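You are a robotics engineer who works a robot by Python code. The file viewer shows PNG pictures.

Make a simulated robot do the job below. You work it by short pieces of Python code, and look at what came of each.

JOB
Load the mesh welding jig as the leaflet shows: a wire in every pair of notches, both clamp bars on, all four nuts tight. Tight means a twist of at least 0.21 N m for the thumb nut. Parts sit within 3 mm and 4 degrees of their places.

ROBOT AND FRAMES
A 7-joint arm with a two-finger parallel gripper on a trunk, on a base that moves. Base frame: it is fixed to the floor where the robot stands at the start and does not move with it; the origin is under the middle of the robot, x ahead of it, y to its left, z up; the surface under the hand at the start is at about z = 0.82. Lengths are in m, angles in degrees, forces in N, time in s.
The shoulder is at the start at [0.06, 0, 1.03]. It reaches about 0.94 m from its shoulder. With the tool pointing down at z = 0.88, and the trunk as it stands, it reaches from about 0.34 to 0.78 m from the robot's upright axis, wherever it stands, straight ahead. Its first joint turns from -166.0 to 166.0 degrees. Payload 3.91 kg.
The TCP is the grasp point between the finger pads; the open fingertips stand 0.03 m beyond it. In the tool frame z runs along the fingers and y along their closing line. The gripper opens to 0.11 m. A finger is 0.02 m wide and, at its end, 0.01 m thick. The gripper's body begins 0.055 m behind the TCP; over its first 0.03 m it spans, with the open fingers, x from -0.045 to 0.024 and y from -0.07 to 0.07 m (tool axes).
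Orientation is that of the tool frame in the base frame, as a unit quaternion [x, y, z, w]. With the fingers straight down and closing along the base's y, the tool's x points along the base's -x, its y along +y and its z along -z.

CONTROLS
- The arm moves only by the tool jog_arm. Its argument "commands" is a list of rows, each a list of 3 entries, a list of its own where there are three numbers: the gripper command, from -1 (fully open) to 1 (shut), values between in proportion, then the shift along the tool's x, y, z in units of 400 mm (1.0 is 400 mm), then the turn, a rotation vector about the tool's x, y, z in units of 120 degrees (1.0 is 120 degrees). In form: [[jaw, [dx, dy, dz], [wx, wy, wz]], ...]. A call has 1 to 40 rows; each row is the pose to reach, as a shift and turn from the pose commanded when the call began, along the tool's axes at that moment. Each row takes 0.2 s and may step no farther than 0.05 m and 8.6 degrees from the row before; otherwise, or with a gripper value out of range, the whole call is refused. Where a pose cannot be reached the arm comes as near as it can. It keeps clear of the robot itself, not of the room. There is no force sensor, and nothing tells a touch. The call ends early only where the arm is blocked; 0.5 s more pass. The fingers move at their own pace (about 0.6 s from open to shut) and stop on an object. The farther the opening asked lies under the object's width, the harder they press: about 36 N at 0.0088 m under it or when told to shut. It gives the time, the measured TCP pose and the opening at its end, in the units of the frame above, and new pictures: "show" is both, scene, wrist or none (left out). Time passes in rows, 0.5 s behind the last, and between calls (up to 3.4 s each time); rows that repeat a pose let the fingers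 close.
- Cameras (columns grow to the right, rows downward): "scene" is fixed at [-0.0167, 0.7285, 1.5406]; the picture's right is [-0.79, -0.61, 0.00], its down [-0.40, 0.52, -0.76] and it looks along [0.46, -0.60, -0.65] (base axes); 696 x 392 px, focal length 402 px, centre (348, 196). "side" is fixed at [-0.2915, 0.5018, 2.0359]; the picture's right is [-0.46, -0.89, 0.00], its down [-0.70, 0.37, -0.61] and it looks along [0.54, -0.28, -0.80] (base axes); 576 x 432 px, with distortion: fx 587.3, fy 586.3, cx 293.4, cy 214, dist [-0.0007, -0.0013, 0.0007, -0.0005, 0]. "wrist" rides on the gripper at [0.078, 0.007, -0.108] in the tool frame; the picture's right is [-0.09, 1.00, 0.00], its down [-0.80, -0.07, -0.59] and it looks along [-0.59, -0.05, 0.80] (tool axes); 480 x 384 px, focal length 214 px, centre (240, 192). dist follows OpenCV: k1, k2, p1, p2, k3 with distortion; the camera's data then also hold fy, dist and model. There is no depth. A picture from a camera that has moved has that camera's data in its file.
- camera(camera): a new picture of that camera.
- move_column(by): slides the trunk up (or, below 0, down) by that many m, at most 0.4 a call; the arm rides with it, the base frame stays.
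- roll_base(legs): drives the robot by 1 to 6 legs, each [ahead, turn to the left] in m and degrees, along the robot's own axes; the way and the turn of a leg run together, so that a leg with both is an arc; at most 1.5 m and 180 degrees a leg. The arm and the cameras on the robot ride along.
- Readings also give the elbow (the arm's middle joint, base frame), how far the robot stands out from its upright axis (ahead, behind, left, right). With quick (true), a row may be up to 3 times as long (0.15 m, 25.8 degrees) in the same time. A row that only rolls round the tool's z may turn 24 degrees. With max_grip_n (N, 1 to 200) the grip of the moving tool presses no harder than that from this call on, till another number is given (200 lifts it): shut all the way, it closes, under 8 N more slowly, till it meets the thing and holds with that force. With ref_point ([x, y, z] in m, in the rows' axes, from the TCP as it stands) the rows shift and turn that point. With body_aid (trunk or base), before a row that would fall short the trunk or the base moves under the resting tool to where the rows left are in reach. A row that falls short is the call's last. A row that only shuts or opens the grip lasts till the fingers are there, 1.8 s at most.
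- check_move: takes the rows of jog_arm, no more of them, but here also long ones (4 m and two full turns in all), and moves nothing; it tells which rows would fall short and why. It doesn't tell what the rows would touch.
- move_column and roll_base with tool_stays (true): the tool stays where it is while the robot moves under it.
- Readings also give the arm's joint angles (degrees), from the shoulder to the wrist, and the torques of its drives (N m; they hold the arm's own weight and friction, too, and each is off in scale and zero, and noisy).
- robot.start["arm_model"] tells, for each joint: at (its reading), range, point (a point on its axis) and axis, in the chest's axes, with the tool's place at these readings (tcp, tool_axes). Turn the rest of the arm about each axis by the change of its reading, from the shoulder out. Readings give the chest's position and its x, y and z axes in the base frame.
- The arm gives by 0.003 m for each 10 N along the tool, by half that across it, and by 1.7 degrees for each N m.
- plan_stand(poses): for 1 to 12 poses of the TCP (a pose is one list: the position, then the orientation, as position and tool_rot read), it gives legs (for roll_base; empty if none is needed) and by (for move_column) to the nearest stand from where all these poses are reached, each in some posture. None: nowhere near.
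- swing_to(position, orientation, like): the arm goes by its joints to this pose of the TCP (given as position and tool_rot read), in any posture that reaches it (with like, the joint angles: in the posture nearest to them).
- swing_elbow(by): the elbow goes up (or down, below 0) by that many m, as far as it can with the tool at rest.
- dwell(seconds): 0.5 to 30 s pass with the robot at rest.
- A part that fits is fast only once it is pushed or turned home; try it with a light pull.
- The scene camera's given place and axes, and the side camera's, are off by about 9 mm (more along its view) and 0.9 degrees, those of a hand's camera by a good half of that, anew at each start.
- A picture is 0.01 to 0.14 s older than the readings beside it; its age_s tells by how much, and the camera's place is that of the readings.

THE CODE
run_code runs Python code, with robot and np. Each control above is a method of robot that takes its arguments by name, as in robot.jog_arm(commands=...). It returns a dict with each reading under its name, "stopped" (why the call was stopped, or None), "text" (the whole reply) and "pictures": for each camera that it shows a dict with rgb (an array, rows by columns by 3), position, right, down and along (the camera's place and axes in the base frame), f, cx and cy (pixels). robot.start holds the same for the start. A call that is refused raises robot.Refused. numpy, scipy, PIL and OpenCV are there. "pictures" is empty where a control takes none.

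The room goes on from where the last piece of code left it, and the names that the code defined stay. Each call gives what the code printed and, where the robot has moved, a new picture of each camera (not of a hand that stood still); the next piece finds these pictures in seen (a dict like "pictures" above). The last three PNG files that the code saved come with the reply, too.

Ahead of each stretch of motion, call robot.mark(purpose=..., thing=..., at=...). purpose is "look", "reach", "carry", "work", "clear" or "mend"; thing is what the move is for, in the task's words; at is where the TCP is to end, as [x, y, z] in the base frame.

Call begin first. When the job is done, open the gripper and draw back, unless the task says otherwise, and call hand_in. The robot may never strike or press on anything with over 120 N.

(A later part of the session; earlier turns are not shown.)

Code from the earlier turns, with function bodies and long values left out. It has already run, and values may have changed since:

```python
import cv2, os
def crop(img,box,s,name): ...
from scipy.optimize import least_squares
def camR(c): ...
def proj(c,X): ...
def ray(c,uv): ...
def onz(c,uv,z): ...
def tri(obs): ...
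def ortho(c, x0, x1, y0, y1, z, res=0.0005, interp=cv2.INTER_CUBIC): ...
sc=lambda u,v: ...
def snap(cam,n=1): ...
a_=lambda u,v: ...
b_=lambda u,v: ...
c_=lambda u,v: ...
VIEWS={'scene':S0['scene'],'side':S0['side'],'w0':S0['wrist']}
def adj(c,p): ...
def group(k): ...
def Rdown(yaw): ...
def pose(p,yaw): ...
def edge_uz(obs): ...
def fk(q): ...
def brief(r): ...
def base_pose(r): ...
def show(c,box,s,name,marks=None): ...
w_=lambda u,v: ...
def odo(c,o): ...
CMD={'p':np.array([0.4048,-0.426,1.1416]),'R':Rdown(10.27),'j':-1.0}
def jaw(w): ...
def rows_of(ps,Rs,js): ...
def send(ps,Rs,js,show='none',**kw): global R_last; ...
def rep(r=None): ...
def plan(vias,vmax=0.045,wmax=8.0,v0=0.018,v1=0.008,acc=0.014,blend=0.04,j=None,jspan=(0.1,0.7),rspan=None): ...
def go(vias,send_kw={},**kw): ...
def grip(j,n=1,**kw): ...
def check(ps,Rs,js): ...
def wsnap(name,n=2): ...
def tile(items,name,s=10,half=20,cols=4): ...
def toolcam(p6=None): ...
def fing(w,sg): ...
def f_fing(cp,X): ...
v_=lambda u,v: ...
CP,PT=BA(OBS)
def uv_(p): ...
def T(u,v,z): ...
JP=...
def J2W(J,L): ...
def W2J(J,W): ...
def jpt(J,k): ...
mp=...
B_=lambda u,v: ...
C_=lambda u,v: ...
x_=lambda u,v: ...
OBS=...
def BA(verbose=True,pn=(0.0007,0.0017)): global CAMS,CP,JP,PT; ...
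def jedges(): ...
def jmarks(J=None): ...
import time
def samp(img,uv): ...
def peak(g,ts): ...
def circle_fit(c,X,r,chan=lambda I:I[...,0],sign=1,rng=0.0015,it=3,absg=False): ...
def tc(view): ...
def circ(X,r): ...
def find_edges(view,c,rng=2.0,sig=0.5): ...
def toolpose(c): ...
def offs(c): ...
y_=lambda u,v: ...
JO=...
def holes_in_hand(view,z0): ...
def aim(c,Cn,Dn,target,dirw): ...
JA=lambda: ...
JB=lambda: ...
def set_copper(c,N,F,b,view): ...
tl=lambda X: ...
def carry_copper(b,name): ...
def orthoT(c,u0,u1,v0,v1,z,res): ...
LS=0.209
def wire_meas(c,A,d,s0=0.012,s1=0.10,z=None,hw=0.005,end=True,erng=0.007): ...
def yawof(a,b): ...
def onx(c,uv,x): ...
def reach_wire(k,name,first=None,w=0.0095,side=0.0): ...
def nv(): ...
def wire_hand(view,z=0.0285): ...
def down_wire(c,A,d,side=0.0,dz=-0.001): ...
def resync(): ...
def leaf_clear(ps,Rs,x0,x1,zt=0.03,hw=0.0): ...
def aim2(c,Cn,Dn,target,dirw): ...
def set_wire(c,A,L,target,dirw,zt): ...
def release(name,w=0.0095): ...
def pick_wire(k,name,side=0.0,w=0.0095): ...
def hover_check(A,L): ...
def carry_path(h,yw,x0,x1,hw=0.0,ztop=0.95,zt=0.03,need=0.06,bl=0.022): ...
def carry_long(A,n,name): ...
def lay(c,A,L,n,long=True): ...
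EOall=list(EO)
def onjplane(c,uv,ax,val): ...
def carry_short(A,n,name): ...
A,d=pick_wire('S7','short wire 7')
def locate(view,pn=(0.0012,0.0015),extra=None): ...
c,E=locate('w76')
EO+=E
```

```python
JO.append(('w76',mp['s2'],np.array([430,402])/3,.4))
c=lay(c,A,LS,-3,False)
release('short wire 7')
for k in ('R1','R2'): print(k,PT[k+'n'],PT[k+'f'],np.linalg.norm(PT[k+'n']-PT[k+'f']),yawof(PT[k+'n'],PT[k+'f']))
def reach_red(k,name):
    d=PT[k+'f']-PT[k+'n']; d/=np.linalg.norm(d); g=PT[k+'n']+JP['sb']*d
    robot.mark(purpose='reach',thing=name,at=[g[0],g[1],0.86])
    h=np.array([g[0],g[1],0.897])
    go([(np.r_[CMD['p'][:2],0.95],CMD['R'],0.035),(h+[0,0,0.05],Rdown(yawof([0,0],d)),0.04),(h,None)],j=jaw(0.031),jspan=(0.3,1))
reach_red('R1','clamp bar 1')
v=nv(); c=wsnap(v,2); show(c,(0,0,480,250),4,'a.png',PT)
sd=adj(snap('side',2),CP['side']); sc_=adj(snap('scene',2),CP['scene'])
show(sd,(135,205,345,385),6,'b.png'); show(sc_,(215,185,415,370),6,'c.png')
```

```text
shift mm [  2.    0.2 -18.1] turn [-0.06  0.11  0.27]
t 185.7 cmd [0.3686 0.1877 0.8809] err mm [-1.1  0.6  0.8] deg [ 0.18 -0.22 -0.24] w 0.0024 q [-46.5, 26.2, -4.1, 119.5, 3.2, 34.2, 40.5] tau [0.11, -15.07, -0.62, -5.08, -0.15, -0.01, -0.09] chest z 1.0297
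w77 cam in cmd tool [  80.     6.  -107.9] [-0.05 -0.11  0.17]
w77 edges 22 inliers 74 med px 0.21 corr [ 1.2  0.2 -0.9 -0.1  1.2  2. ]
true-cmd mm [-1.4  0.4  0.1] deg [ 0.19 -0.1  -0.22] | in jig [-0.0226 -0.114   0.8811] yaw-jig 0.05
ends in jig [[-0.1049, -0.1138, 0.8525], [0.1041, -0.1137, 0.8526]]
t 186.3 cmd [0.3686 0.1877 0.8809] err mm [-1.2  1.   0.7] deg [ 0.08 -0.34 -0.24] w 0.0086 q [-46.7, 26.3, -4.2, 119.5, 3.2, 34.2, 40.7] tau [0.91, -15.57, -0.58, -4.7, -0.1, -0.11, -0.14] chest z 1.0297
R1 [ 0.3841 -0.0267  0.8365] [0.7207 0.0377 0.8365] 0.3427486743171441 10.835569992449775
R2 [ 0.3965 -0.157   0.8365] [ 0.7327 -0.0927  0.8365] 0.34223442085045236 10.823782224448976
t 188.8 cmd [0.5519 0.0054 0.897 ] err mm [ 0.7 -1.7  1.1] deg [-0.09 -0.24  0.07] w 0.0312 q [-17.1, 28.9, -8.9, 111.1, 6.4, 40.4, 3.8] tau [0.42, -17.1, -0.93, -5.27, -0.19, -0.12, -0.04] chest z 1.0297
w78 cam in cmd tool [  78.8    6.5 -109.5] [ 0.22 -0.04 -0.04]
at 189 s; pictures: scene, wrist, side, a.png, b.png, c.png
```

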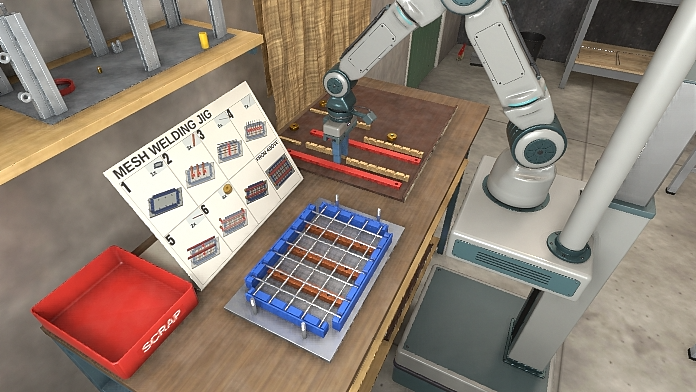

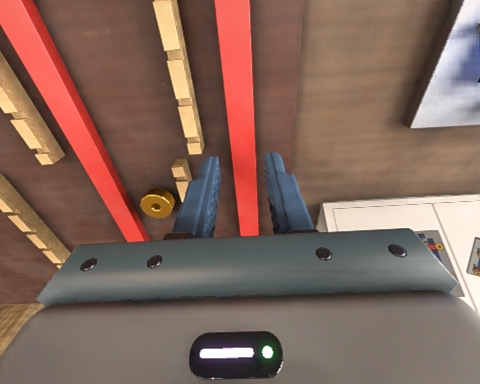

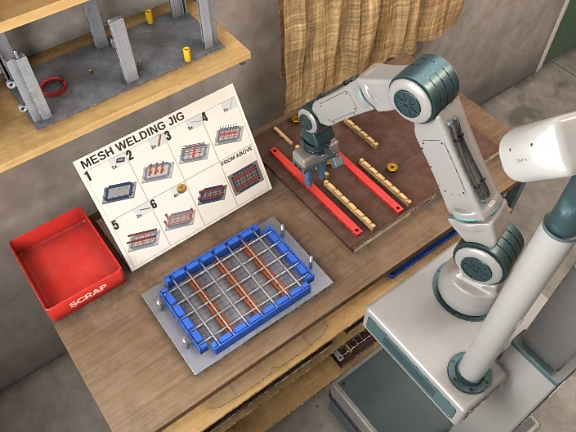

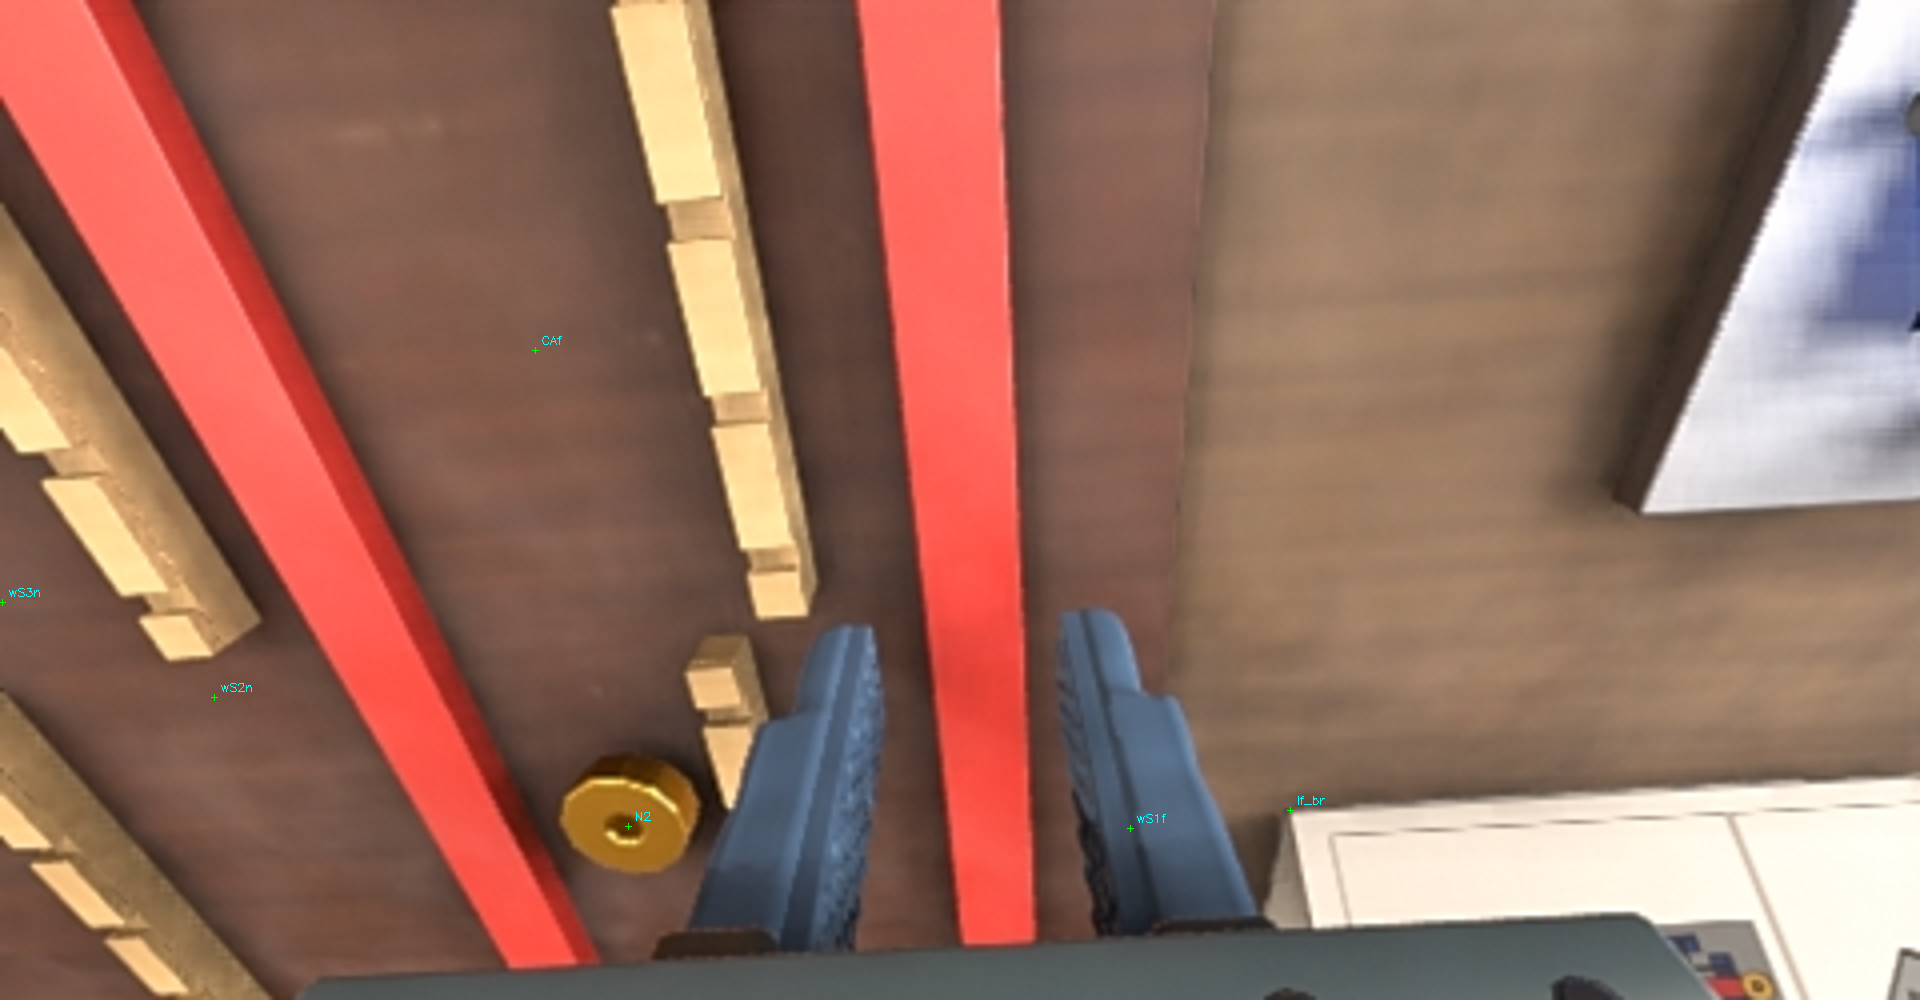

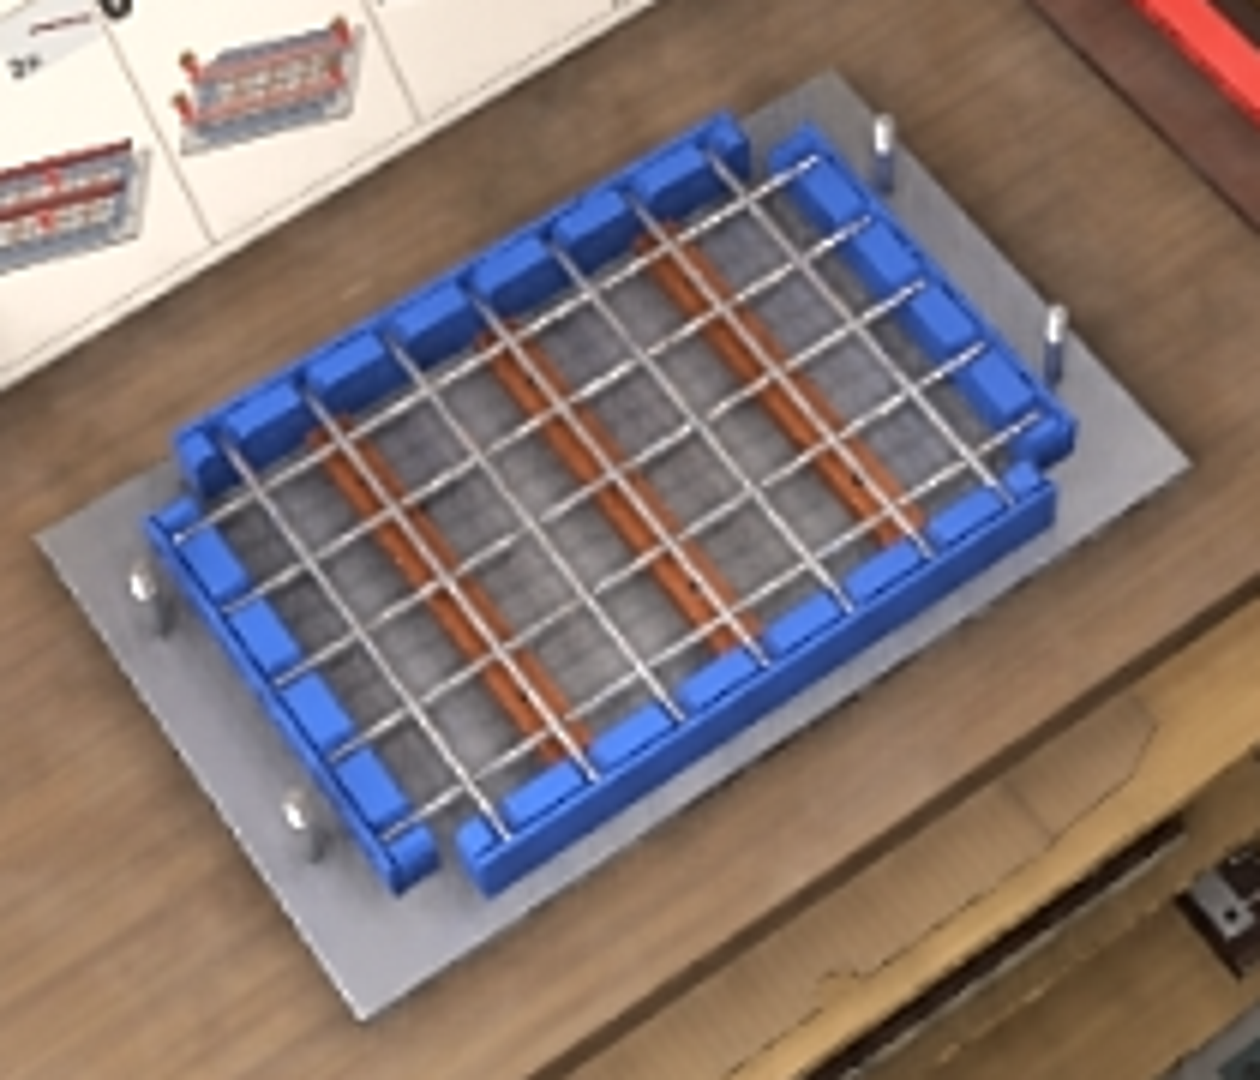

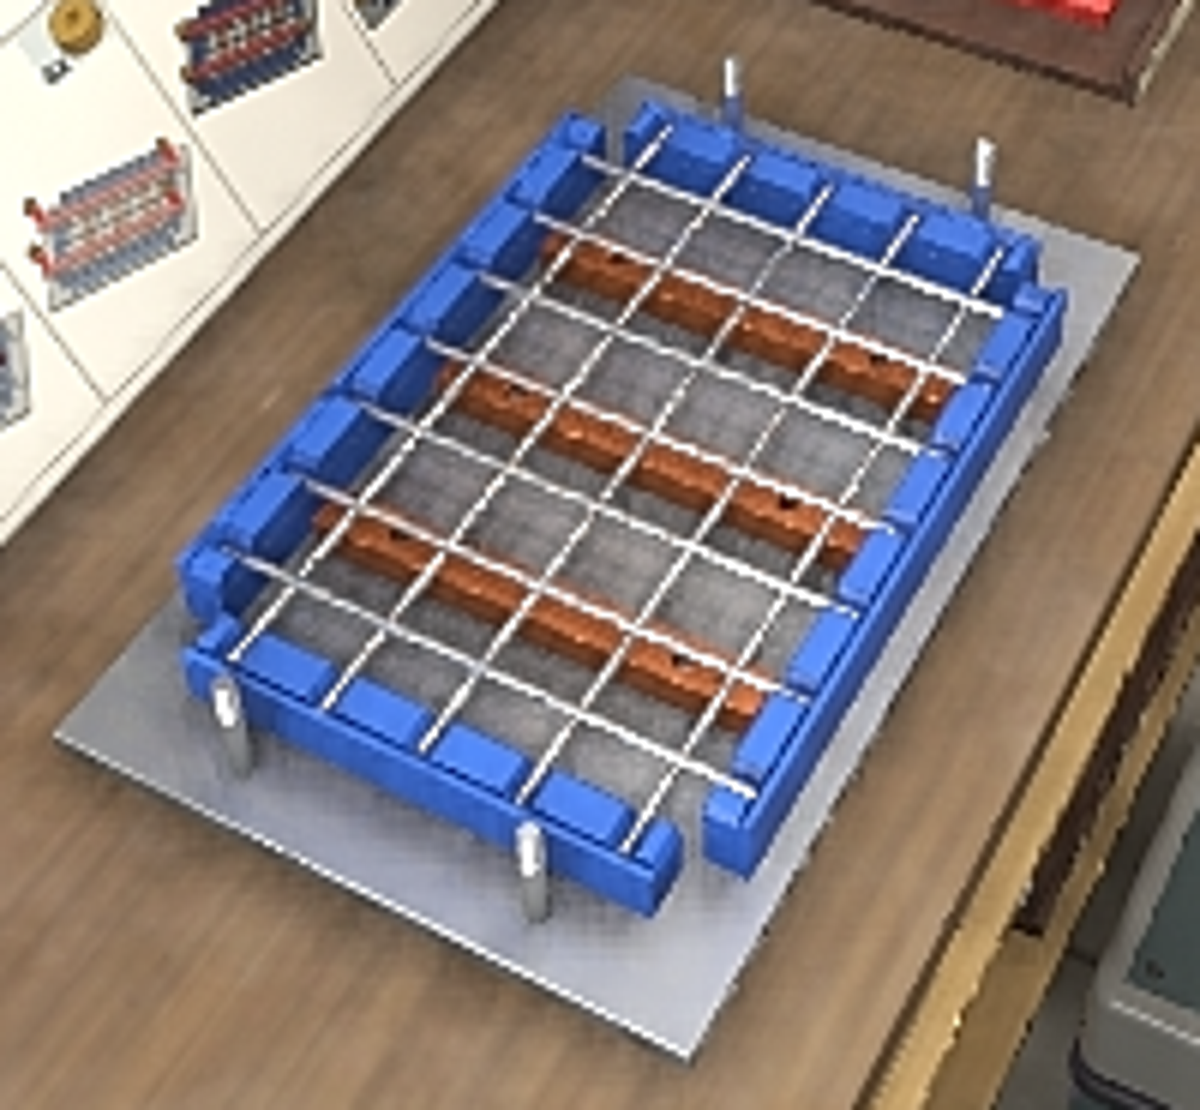

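```python
_group=group
def group(k): return 'comb' if k[0]=='K' else _group(k)
def subpix(view,uv,win=2):
    g=cv2.cvtColor(VIEWS[view]['rgb'],cv2.COLOR_RGB2GRAY).astype(np.float32)
    q=cv2.cornerSubPix(g,np.array([[np.array(uv)-0.5]],np.float32),(win,win),(-1,-1),(3,30,0.01))[0,0]+0.5
    return q.astype(float) if np.linalg.norm(q-uv)<1.0 else np.array(uv,float)
KK={'w9':{'K2_5fr':(606,848),'K2_5fl':(641,844),'K2_6nr':(607,858),'K2_6nl':(645,855),'K2_6fr':(635,926),'K2_4nr':(536,674),'K2_4fr':(570,762),'K2_5nr':(576,775),'K2_3nr':(488,553),'K2_3fr':(530,655),'K1_4nl':(1153,649),'K1_3nr':(1113,528),'K1_3nl':(1166,526)},
'w78':{'K2_5fr':(20,451),'K2_5fl':(70,447),'K2_6nr':(44,480),'K2_6nl':(104,476),'K2_6fr':(121,596),'K2_7nr':(140,617),'K2_7fr':(168,659),'K2_7fl':(214,654),'K1_4nl':(690,1),'K1_4fr':(657,203),'K1_4fl':(720,197),'K1_5nr':(668,243),'K1_5nl':(731,239),'K1_5fr':(705,396),'K1_5fl':(760,390),'K1_6nr':(712,428),'K1_6nl':(768,423),'K1_7fr':(757,618),'K1_7fl':(808,615)}}
for vv,dd in KK.items():
    for k,q in dd.items():
        OBS.append((vv,k,y_(*q),0.5))
        if k not in PT: PT[k]=onz(adj(VIEWS[vv],CP['wrist']),y_(*q),0.845)
OBS+=[('w78','N2',y_(626,830),.4),('w78','lf_br',y_(1291,813),.5)]
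JO+=[('w9',('c',1,-1),y_(1715,886),.4),('w78',('c',1,-1),y_(1641,513),.4)]
keep={'scene','side','w6','w7','w8','w11','w15','w21','w26','w31','w36','w41','w46','w51','w61','w66','w71','w76'}
EOall+=EO; EO=[e for e in EO if e[0] in keep]
t0=time.time(); BA(pn=(0.001,0.0017)); print(time.time()-t0); JY=np.degrees(JP['yaw'])
c=CAMS['w78']; offs(c)
def red_edges(c,X,d,z,s0=-0.07,s1=0.0,hw=0.01):
    """centre line and width of the red bar's top near X"""
    I=c['rgb'].astype(float); img=I[...,1]+I[...,0]*0.5; X=np.array([X[0],X[1],z]); n=np.array([-d[1],d[0],0]); L=[]
    for s in np.arange(s0,s1,0.004):
        o=[]
        for sg in (-1,1):
            ts=np.linspace(hw-0.003,hw+0.003,41); uv=proj(c,X+s*d+sg*ts[:,None]*n)
            if uv.min()<1 or uv[:,1].max()>228: break
            t,g=peak(-np.gradient(samp(img,uv)),ts)
            if t is None: break
            o.append(sg*t)
        if len(o)==2: L.append((s,np.mean(o),o[1]-o[0]))
    L=np.array(L); f=least_squares(lambda x:(x[0]+x[1]*L[:,0]-L[:,1])/0.0001,[0,0],loss='cauchy',x_scale=1e-3)
    d2=d+f.x[1]*n; return X+f.x[0]*n,d2/np.linalg.norm(d2),np.median(L[:,2]),len(L)
d=PT['R1f']-PT['R1n']; d/=np.linalg.norm(d); g=PT['R1n']+JP['sb']*d
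print(PT['R1n'],PT['R1f'],np.linalg.norm(PT['R1n']-PT['R1f']),g,yawof([0,0],d))
X,d2,wd,n=red_edges(c,g,d,PT['R1n'][2],-0.08,0.03); print(X,yawof([0,0],d2),wd,n)
p,R=toolpose(c); print('comb in tool',R.inv().apply(PT['K1_7fl']-p),R.inv().apply(X-p))
print('hole',circle_fit(CAMS['w9'],PT['R1n'],0.005),circle_fit(CAMS['w9'],PT['R2n'],0.005))
print('stud',circle_fit(CAMS['w76'],J2W(JP,jpt(JP,mp['s2'])),0.003,sign=-1,chan=lambda I:I[...,2]),J2W(JP,jpt(JP,mp['s2'])))
show(c,(0,0,480,250),4,'a.png',PT)
```

```text
rms 0.6853572921835291
scene [-9.8  7.7  4.9 -8.9 16.1 -1.4]
side [ 0.8  2.6 -4.4 -9.8 -2.7 -8. ]
wrist [ -1.6  -2.    6.6  -0.6   2.4 -10.1]
odo [ 1.9 -0.  -0.7]
w0 [ 0.   0.4 -0.2  0.  -0.6  0. ]
w1 [ 0.7  0.2  0.6 -0.4  0.5 -1.5]
w11 [ 0.3 -0.3 -0.6  1.8  0.3  0.9]
w13 [ 1.1 -0.4  0.1 -0.2  1.1 -0.2]
w15 [-0.3  0.2 -0.7  1.3  0.1  1.1]
w2 [ 0.2 -0.5 -0.2  0.2  0.   0. ]
w21 [-0.  -0.2  0.1 -0.7 -0.6 -1.1]
w26 [-0.7 -0.3 -0.7 -0.7 -1.9  0.8]
w3 [-0.5 -0.8 -0.8  0.4 -0.3 -0. ]
w31 [-0.3 -0.4 -1.  -0.5 -0.1 -0.5]
w36 [-1.7  0.  -0.   0.4 -1.   0.1]
w41 [-0.5  0.3 -1.   0.5 -1.4 -0.3]
w46 [-0.4 -1.7  0.2 -1.2  1.   0. ]
w51 [ 0.4 -0.9  0.1  0.3 -0.2 -0.3]
w6 [-0.6  0.  -0.1 -1.3 -0.  -0.4]
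w61 [ 0.4 -1.  -0.2 -2.1  0.1  0.6]
w66 [ 0.1 -0.5 -0.5  0.1 -1.1  1. ]
w7 [ 0.4  0.9 -0.2  0.2  1.7  0.2]
w71 [ 0.6  0.   0.5  2.1  0.1 -0.9]
w76 [1.6 0.2 0.6 0.2 0.7 2.1]
w78 [-0.3 -0.2  0.3  0.4  1.1 -0.9]
w8 [-0.2 -0.9  0.   1.4  0.8 -0.4]
w9 [-0.4  0.5 -0.3  0.2 -0.5  0.4]
{'board': 0.832, 'comb': 0.8418, 'cop': 0.8421, 'lfb': 0.8231, 'lft': 1.0827, 'nut': 0.8434, 'red': 0.8368, 'shelf': 1.1965, 'table': 0.8173, 'wire': 0.8298}
sd wrist [0.2 0.2 0.3 0.7 0.8 1. ]
x=370.5(0.3) y=304.1(0.3) yaw=169.5(1.2) pa=57.1(0.2) pb=76.5(0.3) zp=839.6(0.6) sa=57.0(0.1) sb=170.8(0.4) zs=878.0(0.5) pitch=38.0(0.1) g=5.5(0.0) bi=135.9(0.2) bo=150.7(0.3) z1=853.7(0.5) ai=94.1(0.2) ao=105.7(0.2) z2=860.2(0.5) ca=121.1(0.3) cb=189.7(0.4) zc=829.8(0.6) yaw 9.709085814551223
65.10085463523865
true-cmd mm [ 0.1 -0.7  0.4] deg [-0.19 -0.06  0.12] | in jig [ 0.1284 -0.3257  0.8974] yaw-jig 1.25
[ 0.3842 -0.0268  0.8368] [0.7209 0.0375 0.8368] 0.3427475511469518 [0.552  0.0052 0.8368] 10.800314780097375
[0.5519 0.0056 0.8368] 10.95413446858192 0.019971836465011016 28
comb in tool [ 0.0005 -0.0323  0.0558] [-0.0001  0.0012  0.0606]
hole (array([ 0.3844, -0.0267,  0.8368]), np.float64(0.004765739442029202), np.float64(0.03838386131047468)) (array([ 0.3966, -0.1569,  0.8368]), np.float64(0.004802195861060292), np.float64(0.05653559663350771))
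stud (array([0.3434, 0.1259, 0.878 ]), np.float64(0.0030856293232937116), np.float64(0.055569132300935076)) [0.3431 0.1261 0.878 ]
at 189 s; pictures: a.png
```

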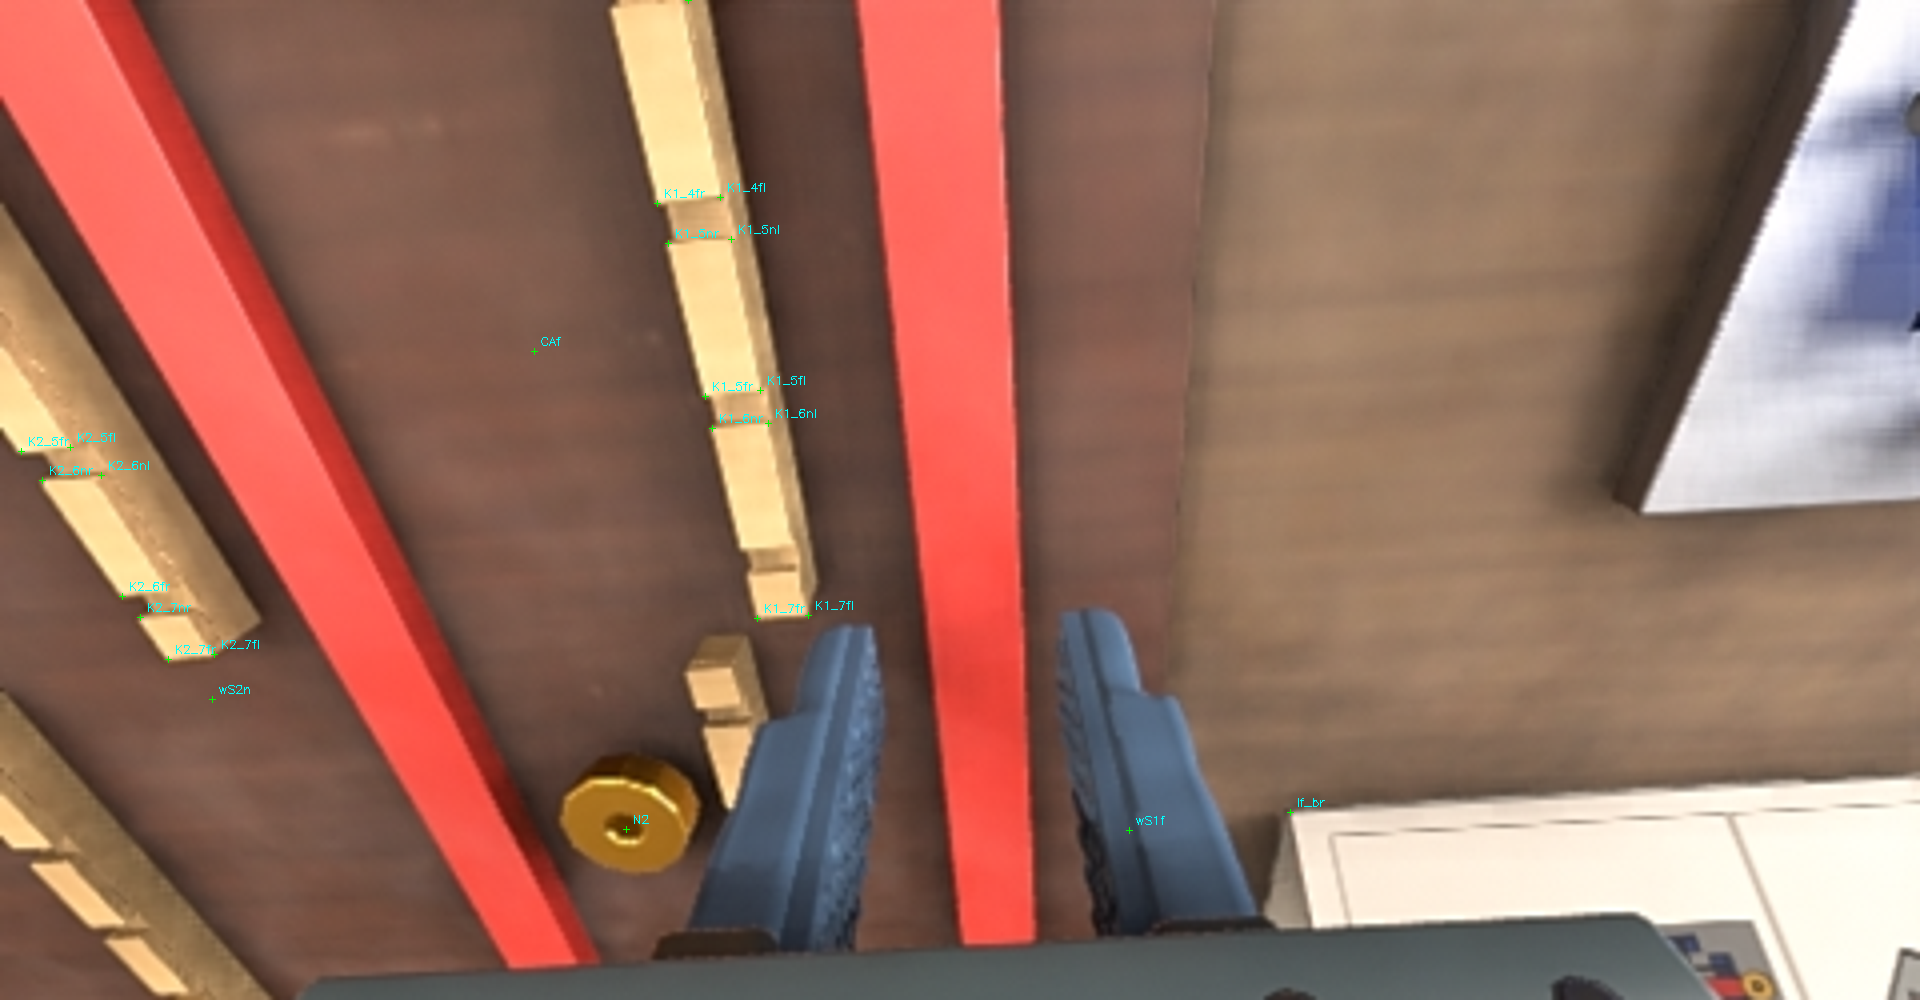

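```python
def subpix(view,uv,win=3,mx=2.5):
    g=cv2.cvtColor(VIEWS[view]['rgb'],cv2.COLOR_RGB2GRAY).astype(np.float32)
    if not(5<uv[0]<475 and 5<uv[1]<228): return None
    q=cv2.cornerSubPix(g,np.array([[np.array(uv)-0.5]],np.float32),(win,win),(-1,-1),(3,30,0.01))[0,0]+0.5
    return q.astype(float) if 1e-4<np.linalg.norm(q-uv)<mx else None
REF={}
for k in PT:
    if k[0]=='K' and k in KK['w78'] and (k[-1]=='r' or k.endswith('7fl')):
        q=subpix('w78',proj(CAMS['w78'],PT[k]),mx=1.3)
        if q is not None: REF[k]=onz(CAMS['w78'],q,PT[k][2])
print(list(REF))
def locate_pts(view,REF,pn=(0.0012,0.0015)):
    p=np.zeros(6)
    for it in range(3):
        c=adj(VIEWS[view],CP['wrist']+p); ob=[(X,subpix(view,proj(c,X),mx=4 if it==0 else 1.5)) for X in REF.values()]; ob=[o for o in ob if o[1] is not None]
        if len(ob)<3: print('few',len(ob)); return c
        X=np.array([o[0] for o in ob]); uv=np.array([o[1] for o in ob])
        s=least_squares(lambda p:np.r_[((proj(adj(VIEWS[view],CP['wrist']+p),X)-uv)/0.35).ravel(),p/np.repeat(pn,3)],p,loss='cauchy',x_scale=1e-3); p=s.x
    print(view,'pts',len(ob),'res',(s.fun[:-6]*0.35).round(1),'corr',(p*1000).round(1))
    return adj(VIEWS[view],CP['wrist']+p)
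def still_there(k):
    sd=adj(snap('side',2),CP['side']); out=[]
    for e in 'nf':
        a=circle_fit(sd,PT[k+e],0.0045,rng=0.003,it=2)[0]; b=circle_fit(CAMS['side'],PT[k+e],0.0045,rng=0.003,it=2)[0]; out.append(((a-b)*1000).round(1))
    print('hole shift in side picture',out); return out
def pick_red(k,c,X,d2):
    gc,Rg=aim2(c,[0,0,0.024],[-1,0,0],X,d2); gc[2]=0.8605
    go([(np.r_[gc[:2],0.878],Rg,0.004),(gc,None)],v0=0.012,v1=0.004,acc=0.008)
    r=grip(1.0); assert 0.017<r['grip_width']<0.022
    v=nv(); wsnap(v,2); c=locate_pts(v,REF); offs(c); p,R=toolpose(c)
    hn=R.inv().apply(PT[k+'n']-p); X2,dd,wd,n=red_edges(tc(v),[0,0],np.array([-1.,0,0]),hn[2],-0.08,-0.02)
    print('near hole in tool',hn,'line',X2,dd,wd)
    show(c,(0,0,480,250),3,'a.png',REF)
    return hn,X2,dd
still_there('R1')
hn,X2,dd=pick_red('R1',c,X,d2)
still_there('R1')
```

```text
['K1_4fr', 'K1_5fr', 'K1_5nr', 'K1_6nr', 'K1_7fl', 'K1_7fr', 'K2_5fr', 'K2_6fr', 'K2_6nr', 'K2_7fl', 'K2_7fr', 'K2_7nr']
hole shift in side picture [array([ 0.1, -0.1,  0. ]), array([-0., -0.,  0.])]
shift mm [ -0.    1.  -36.6] turn [ 0.19  0.06 -0.  ]
t 189.9 cmd [0.5518 0.0063 0.8605] err mm [1.  0.4 1.9] deg [ 0.04 -0.04  0.07] w 0.0312 q [-16.0, 32.9, -7.6, 111.7, 7.6, 35.8, 2.8] tau [0.84, -17.9, -0.72, -4.81, -0.09, 0.03, -0.07] chest z 1.0297
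t 190.5 cmd [0.5518 0.0063 0.8605] err mm [0.7 0.1 1.7] deg [ 0.04 -0.04  0.07] w 0.0195 q [-16.0, 32.8, -7.6, 111.8, 7.6, 35.7, 2.7] tau [0.85, -17.64, -0.62, -4.7, -0.05, 0.03, -0.13] chest z 1.0297
w79 cam in cmd tool [  78.1    6.3 -109.2] [ 0.01 -0.09  0.05]
w79 pts 7 res [ 0.  -0.1 -0.  -0.3 -0.1  0.1 -0.4  0.8  0.6  0.1  0.1 -0.2  0.2  0.1] corr [-0.6 -0.4 -0.   0.3  1.1 -1.4]
true-cmd mm [ 0.5 -0.7  0.3] deg [ 0.01 -0.07  0.05] | in jig [ 0.129  -0.3249  0.8608] yaw-jig 1.17
near hole in tool [ 0.1713 -0.0001  0.0239] line [0.     0.0002 0.0239] [-1.      0.0011  0.    ] 0.019753637766908153
hole shift in side picture [array([-0.1,  0.7,  0. ]), array([0.3, 0.2, 0. ])]
at 191 s; pictures: scene, wrist, side, a.png
```

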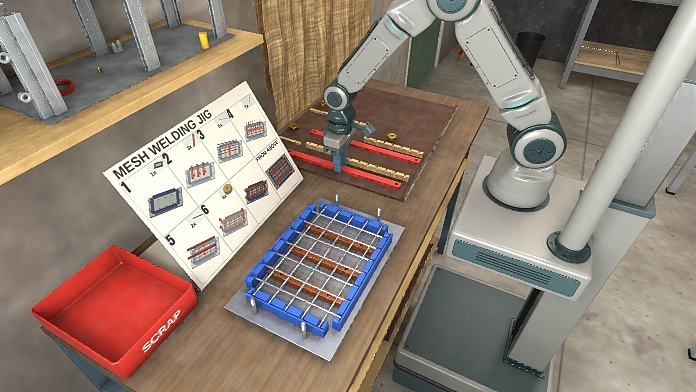

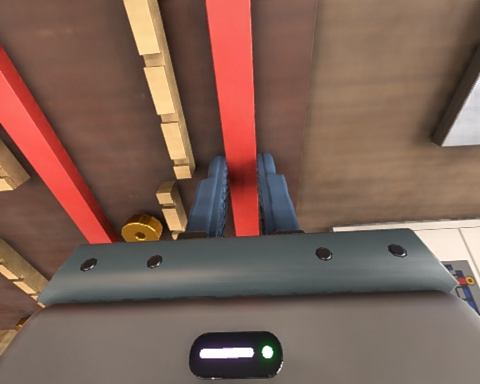

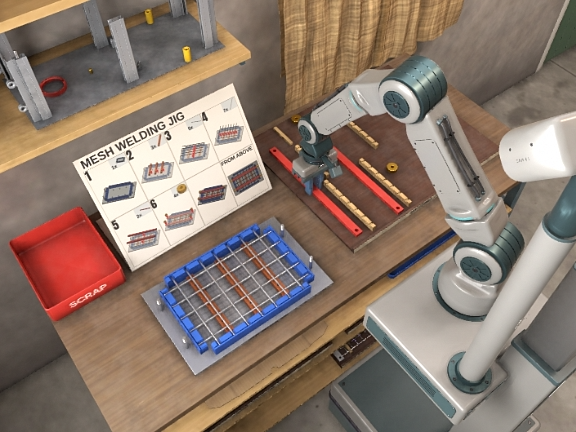

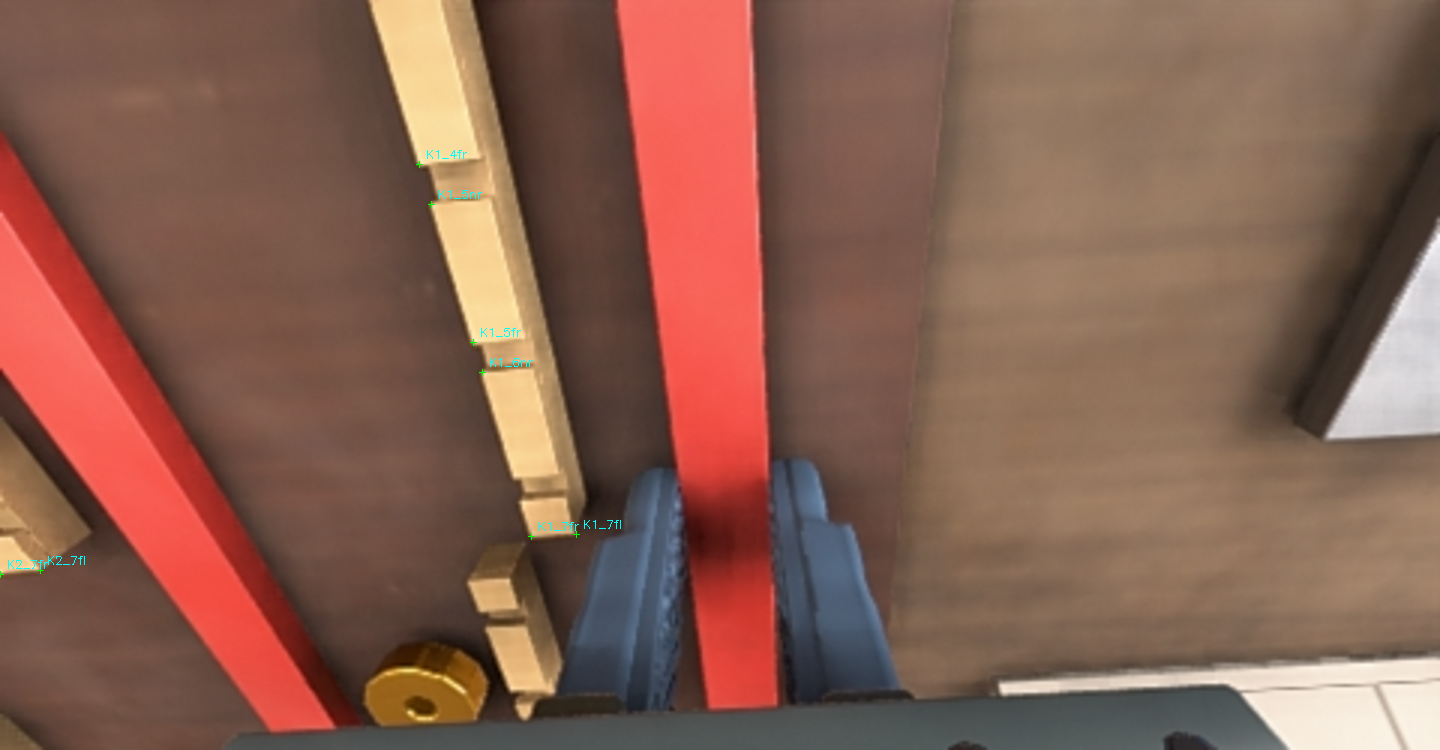

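```python
HS=0.3420
def carry_red(hn,sa,name):
    xc=hn[0]-HS/2; tgt=J2W(JP,[sa*JP['sa'],xc,0.886]); robot.mark(purpose='carry',thing=name,at=tgt.tolist())
    h=np.r_[tgt[:2],JP['zs']+0.032+0.0075]-np.array([0.0008,0.0005,0]); s=uv_(CMD['p']); e=uv_(h); z=0.965
    y0=yawof([0,0],-CMD['R'].apply([1,0,0])); yw=JY+90
    pl=plan([(np.r_[CMD['p'][:2],0.945],CMD['R'],0.035),(T(min(0.44,e[0]+0.04),s[1]*0.6+e[1]*0.4-0.04,z),Rdown(y0+0.3*(yw-y0)),0.12),(np.r_[h[:2],z],Rdown(yw),0.025),(h,None)],wmax=7)
    cl=leaf_clear(pl[0],pl[1],0.186,-0.186,0.032,0.01); um=min(uv_(p+R.apply([0.186,0,0]))[0] for p,R in zip(pl[0],pl[1]))
    print('rows',len(pl[0]),'leaflet gap',round(cl,3),'least u',round(um,3)); assert cl>0.04 and um>0.23
    rep(send(*pl))
def red_check(hn,sa):
    v=nv(); wsnap(v,2); c,E=locate(v); offs(c); p,R=toolpose(c)
    X2,dd,wd,n=red_edges(tc(v),[0,0],np.array([-1.,0,0]),hn[2],-0.08,-0.02); print('line',X2,dd,wd)
    H=p+R.apply([[hn[0],0.0002,hn[2]],[hn[0]-HS,0.0002,hn[2]]]); print('holes in jig',W2J(JP,H).round(4).tolist())
    sd=adj(snap('side',4),CP['side']); sc_=adj(snap('scene',4),CP['scene'])
    for X in H:
        ob=[]
        for cc in (sd,sc_):
            try:
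                f=circle_fit(cc,X,0.0045,rng=0.003,it=3,chan=lambda I:I[...,0]-0.5*I[...,1]); ob.append((cc,proj(cc,f[0]))); print('  seen-pred (jig axes) mm',((W2J(JP,f[0])-W2J(JP,X))*1000).round(1),round(f[1],4),round(f[2],2))
            except Exception as ex: print('  no fit')
        if len(ob)==2: Y,rs=tri(ob); print('  both',W2J(JP,Y).round(4),rs)
    tile([(cc,proj(cc,X),[proj(cc,circ(X,0.0048))]) for cc in (sd,sc_) for X in H],'b.png',s=14,half=16,cols=2)
    show(c,(0,0,480,250),3,'a.png',jmarks())
    return c
carry_red(hn,1,'clamp bar 1')
c=red_check(hn,1)
```

```text
rows 18 leaflet gap -0.003 least u 0.292
Traceback (most recent call last):
  File "code56", line 26, in <module>
    carry_red(hn,1,'clamp bar 1')
    ~~~~~~~~~^^^^^^^^^^^^^^^^^^^^
  File "code56", line 9, in carry_red
    print('rows',len(pl[0]),'leaflet gap',round(cl,3),'least u',round(um,3)); assert cl>0.04 and um>0.23
                                                                                     ^^^^^^^^^^^^^^^^^^^
AssertionError
at 191 s; pictures: none, as the robot has not moved
```

```python
def red_plan(hn,sa):
    xc=hn[0]-HS/2; tgt=J2W(JP,[sa*JP['sa'],xc,0.886])
    h=np.r_[tgt[:2],JP['zs']+0.032+0.0075]-np.array([0.0008,0.0005,0]); s=uv_(CMD['p']); z=0.965
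    y0=yawof([0,0],-CMD['R'].apply([1,0,0])); yw=JY+90; best=None
    for um_ in (0.47,0.45,0.43,0.41):
        for dv in (0.0,0.04,0.08,0.14):
            for fr in (0.05,0.15,0.3):
                pl=plan([(np.r_[CMD['p'][:2],0.925],CMD['R'],0.03),(T(um_,s[1]+dv,z),Rdown(y0+fr*(yw-y0)),0.07),(np.r_[h[:2],z],Rdown(yw),0.025),(h,None)],wmax=7)
                cl=leaf_clear(pl[0],pl[1],0.186,-0.186,0.032,0.01); um=min(uv_(p+R.apply([0.186,0,0]))[0] for p,R in zip(pl[0],pl[1]))
                sc=(cl>0.045 and um>0.23,-len(pl[0]),cl)
                if best is None or sc>best[0]: best=(sc,pl,(um_,dv,fr,um))
    print(best[0],best[2]); assert best[0][0]
    return best[1],tgt
pl,tgt=red_plan(hn,1)
print(np.array([np.r_[uv_(p),yawof([0,0],-R.apply([1,0,0]))] for p,R in zip(pl[0],pl[1])]).round(3))
print(check(*pl))
```

```text
(np.True_, -18, np.float64(0.046323921337220096)) (0.41, 0.0, 0.15, np.float64(0.24762027432233052))
[[ 0.545 -0.09   0.885 10.835]
 [ 0.537 -0.09   0.92  10.894]
 [ 0.499 -0.09   0.939 15.722]
 [ 0.457 -0.088  0.951 20.55 ]
 [ 0.427 -0.067  0.961 25.868]
 [ 0.421 -0.04   0.965 32.65 ]
 [ 0.425 -0.012  0.965 39.432]
 [ 0.431  0.015  0.965 46.213]
 [ 0.436  0.042  0.965 52.995]
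 [ 0.441  0.069  0.965 59.777]
 [ 0.447  0.097  0.965 66.558]
 [ 0.452  0.124  0.965 73.34 ]
 [ 0.457  0.151  0.965 80.121]
 [ 0.463  0.178  0.965 86.903]
 [ 0.468  0.206  0.965 93.685]
 [ 0.473  0.23   0.958 99.709]
 [ 0.474  0.235  0.932 99.709]
 [ 0.474  0.235  0.918 99.709]]
every row is in reach
at 191 s; pictures: scene, wrist, side
```

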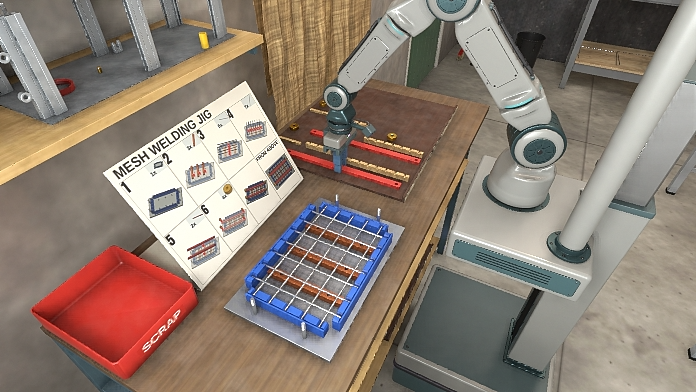

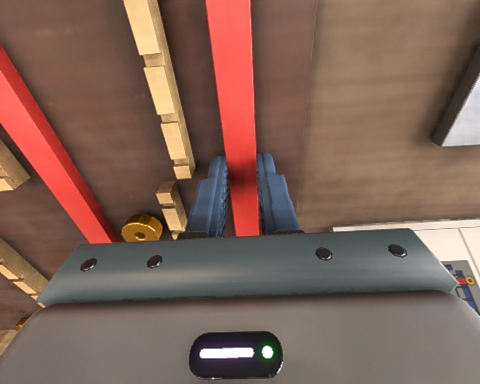

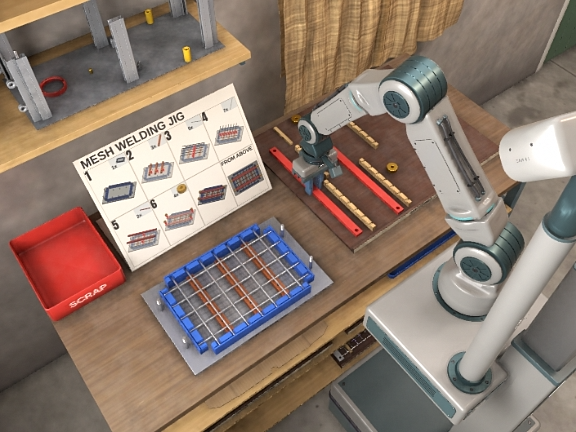

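```python
robot.mark(purpose='carry',thing='clamp bar 1',at=tgt.tolist())
rep(send(*pl))
c=red_check(hn,1)
```

```text
t 194.6 cmd [0.4258 0.3134 0.9175] err mm [-0.1 -1.2 -0.8] deg [-0.05 -0.41 -0.05] w 0.0195 q [-37.4, 38.8, 12.6, 89.2, -10.3, 52.9, -35.9] tau [1.03, -21.91, 1.15, -6.69, -0.04, 0.0, -0.12] chest z 1.0297
w80 cam in cmd tool [  78.1    8.2 -109.5] [0.55 0.18 0.09]
w80 edges 28 inliers 93 med px 0.17 corr [-0.6 -0.9 -0.2 -0.2  0.1 -1.1]
true-cmd mm [ 0.1 -0.5  0.1] deg [-0.07 -0.6  -0.03] | in jig [ 0.0562 -0.0007  0.9176] yaw-jig 89.97
line [ 0.     -0.0006  0.0239] [-0.9997 -0.0257  0.    ] 0.01984495840075587
holes in jig [[0.0561, -0.172, 0.8943], [0.0563, 0.17, 0.8933]]
  seen-pred (jig axes) mm [-0.6  1.1  0. ] 0.004 0.15
  seen-pred (jig axes) mm [-0.5  1.7  0. ] 0.0037 0.27
  both [ 0.0562 -0.1713  0.8933] [array([-0., -0.]), array([0., 0.])]
  seen-pred (jig axes) mm [0.2 0.8 0. ] 0.0043 0.09
  seen-pred (jig axes) mm [-0.1  0.6  0. ] 0.0047 0.06
  both [0.0557 0.1711 0.8944] [array([-0.1,  0.1]), array([-0., -0.])]
at 195 s; pictures: scene, wrist, side, b.png, a.png
```

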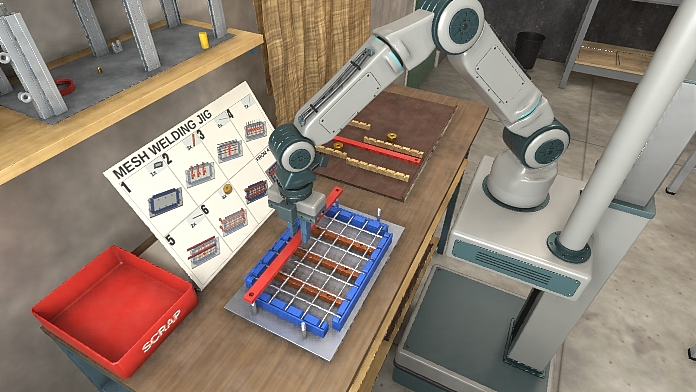

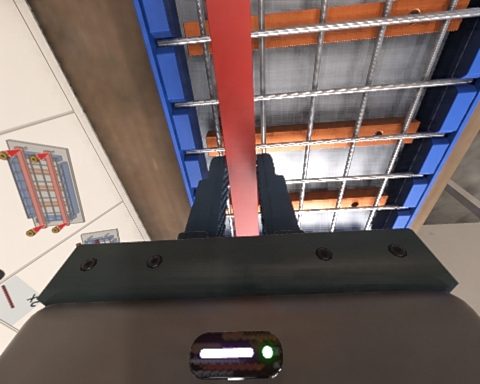

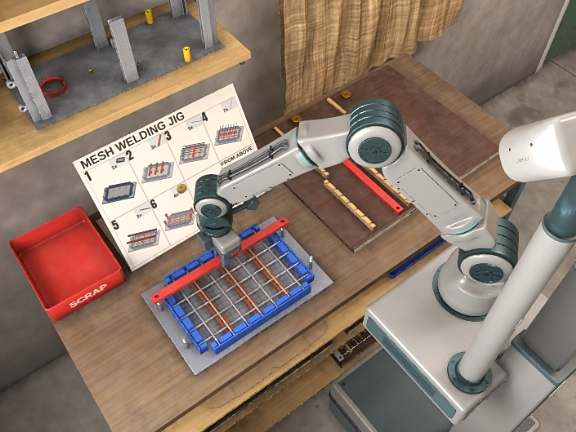

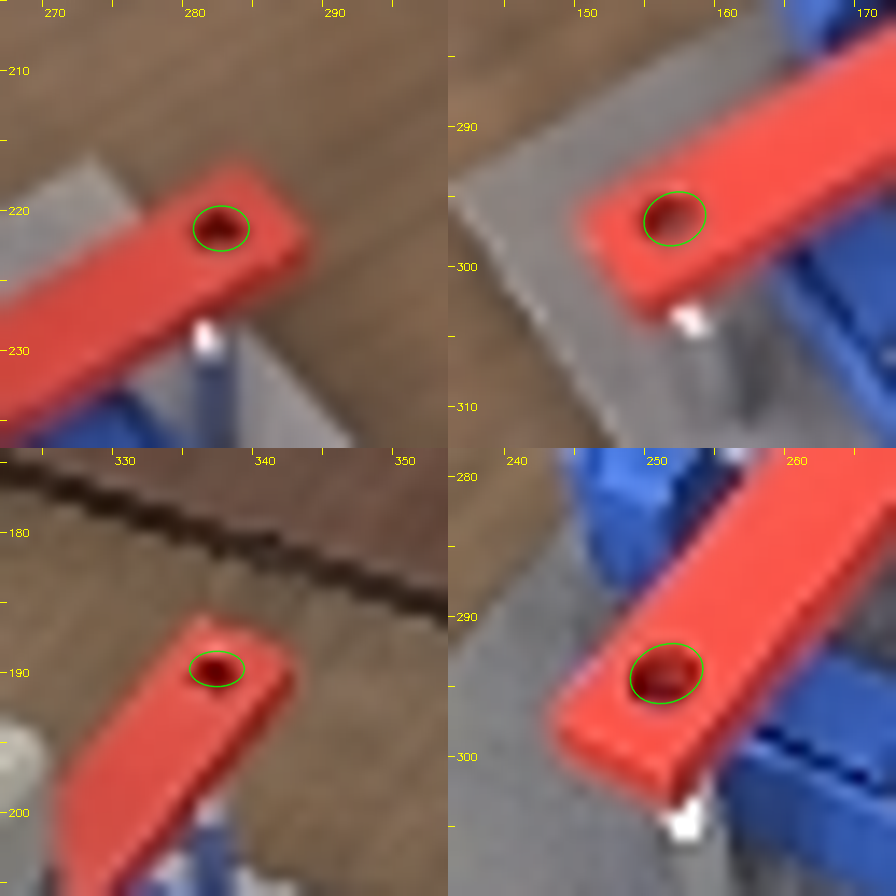

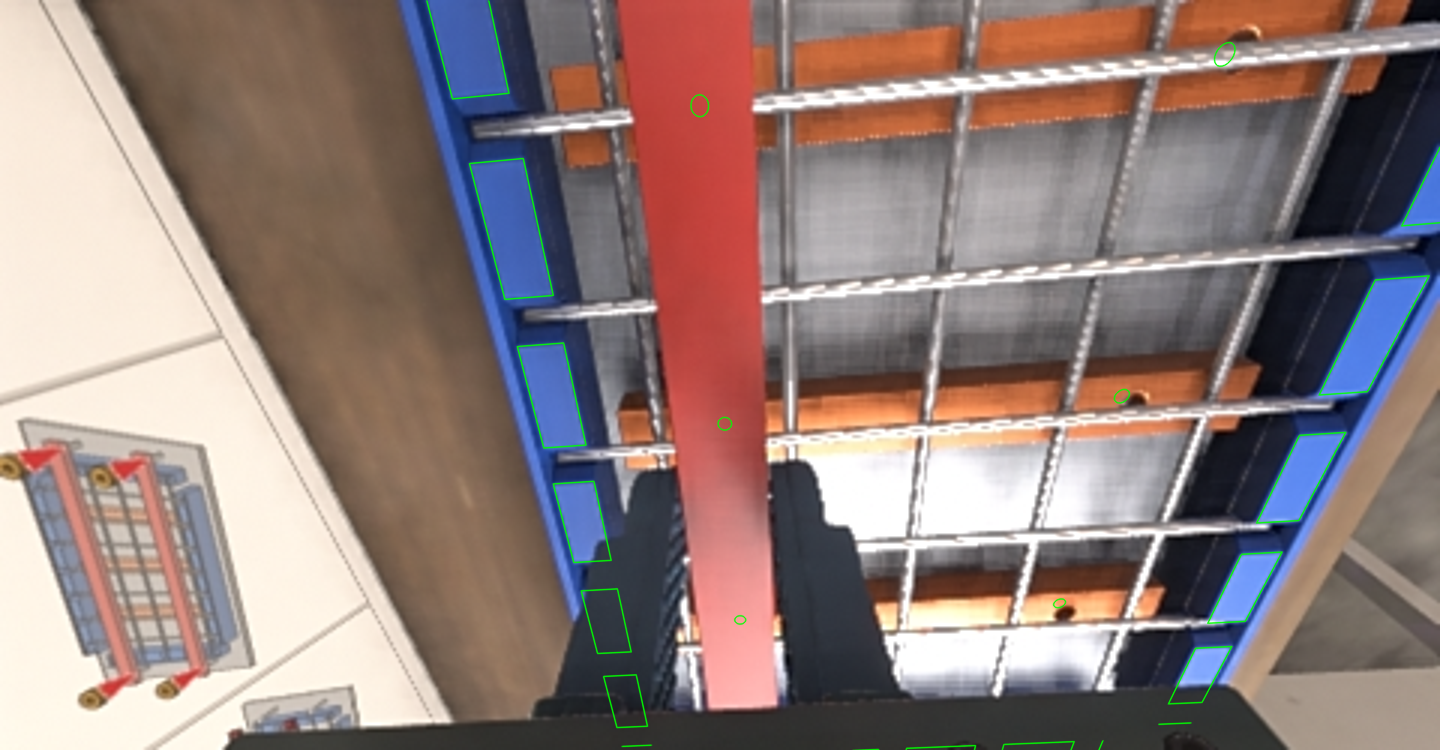

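```python
gc,Rg=aim2(c,[hn[0]-HS/2-0.0004,0.0003,0.032],[-1,0,0],J2W(JP,[JP['sa'],0,JP['zs']-0.005]),JB())
go([(np.r_[gc[:2],CMD['p'][2]-0.003],Rg,0.001),(gc,None)],v0=0.004,v1=0.004,vmax=0.005,wmax=4)
c=red_check(hn,1)
```

```text
shift mm [  1.    0.7 -12.6] turn [0.07 0.6  0.03]
t 195.7 cmd [0.4269 0.3141 0.9049] err mm [ 1.2 -0.  -0.7] deg [ 0.14 -0.18  0.08] w 0.0195 q [-37.0, 40.3, 12.8, 88.9, -10.1, 52.0, -36.3] tau [1.47, -21.92, 0.9, -6.8, -0.19, -0.07, -0.15] chest z 1.0297
w81 cam in cmd tool [  77.8    6.3 -107.8] [0.44 0.1  0.13]
w81 edges 25 inliers 77 med px 0.21 corr [ 0.4 -0.2 -0.9  0.6  0.5 -1.3]
true-cmd mm [ 0.8  0.1 -0.6] deg [-0.06 -0.47 -0.06] | in jig [0.0581 0.0004 0.9043] yaw-jig 89.98
line [0.     0.0001 0.0239] [-1.     -0.0013  0.    ] 0.02144972664082046
holes in jig [[0.0577, -0.1709, 0.8804], [0.0579, 0.1711, 0.8806]]
  seen-pred (jig axes) mm [-1.1  1.1  0. ] 0.0053 0.2
  seen-pred (jig axes) mm [-1.3  1.7  0. ] 0.0057 0.22
  both [ 0.057  -0.1701  0.8794] [array([0., 0.]), array([-0., -0.])]
  seen-pred (jig axes) mm [-0.   0.5  0. ] 0.0051 0.1
  seen-pred (jig axes) mm [-0.3  0.6  0. ] 0.0049 0.09
  both [0.0574 0.1719 0.881 ] [array([-0.1,  0.1]), array([-0., -0.])]
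at 196 s; pictures: scene, wrist, side, b.png, a.png
```

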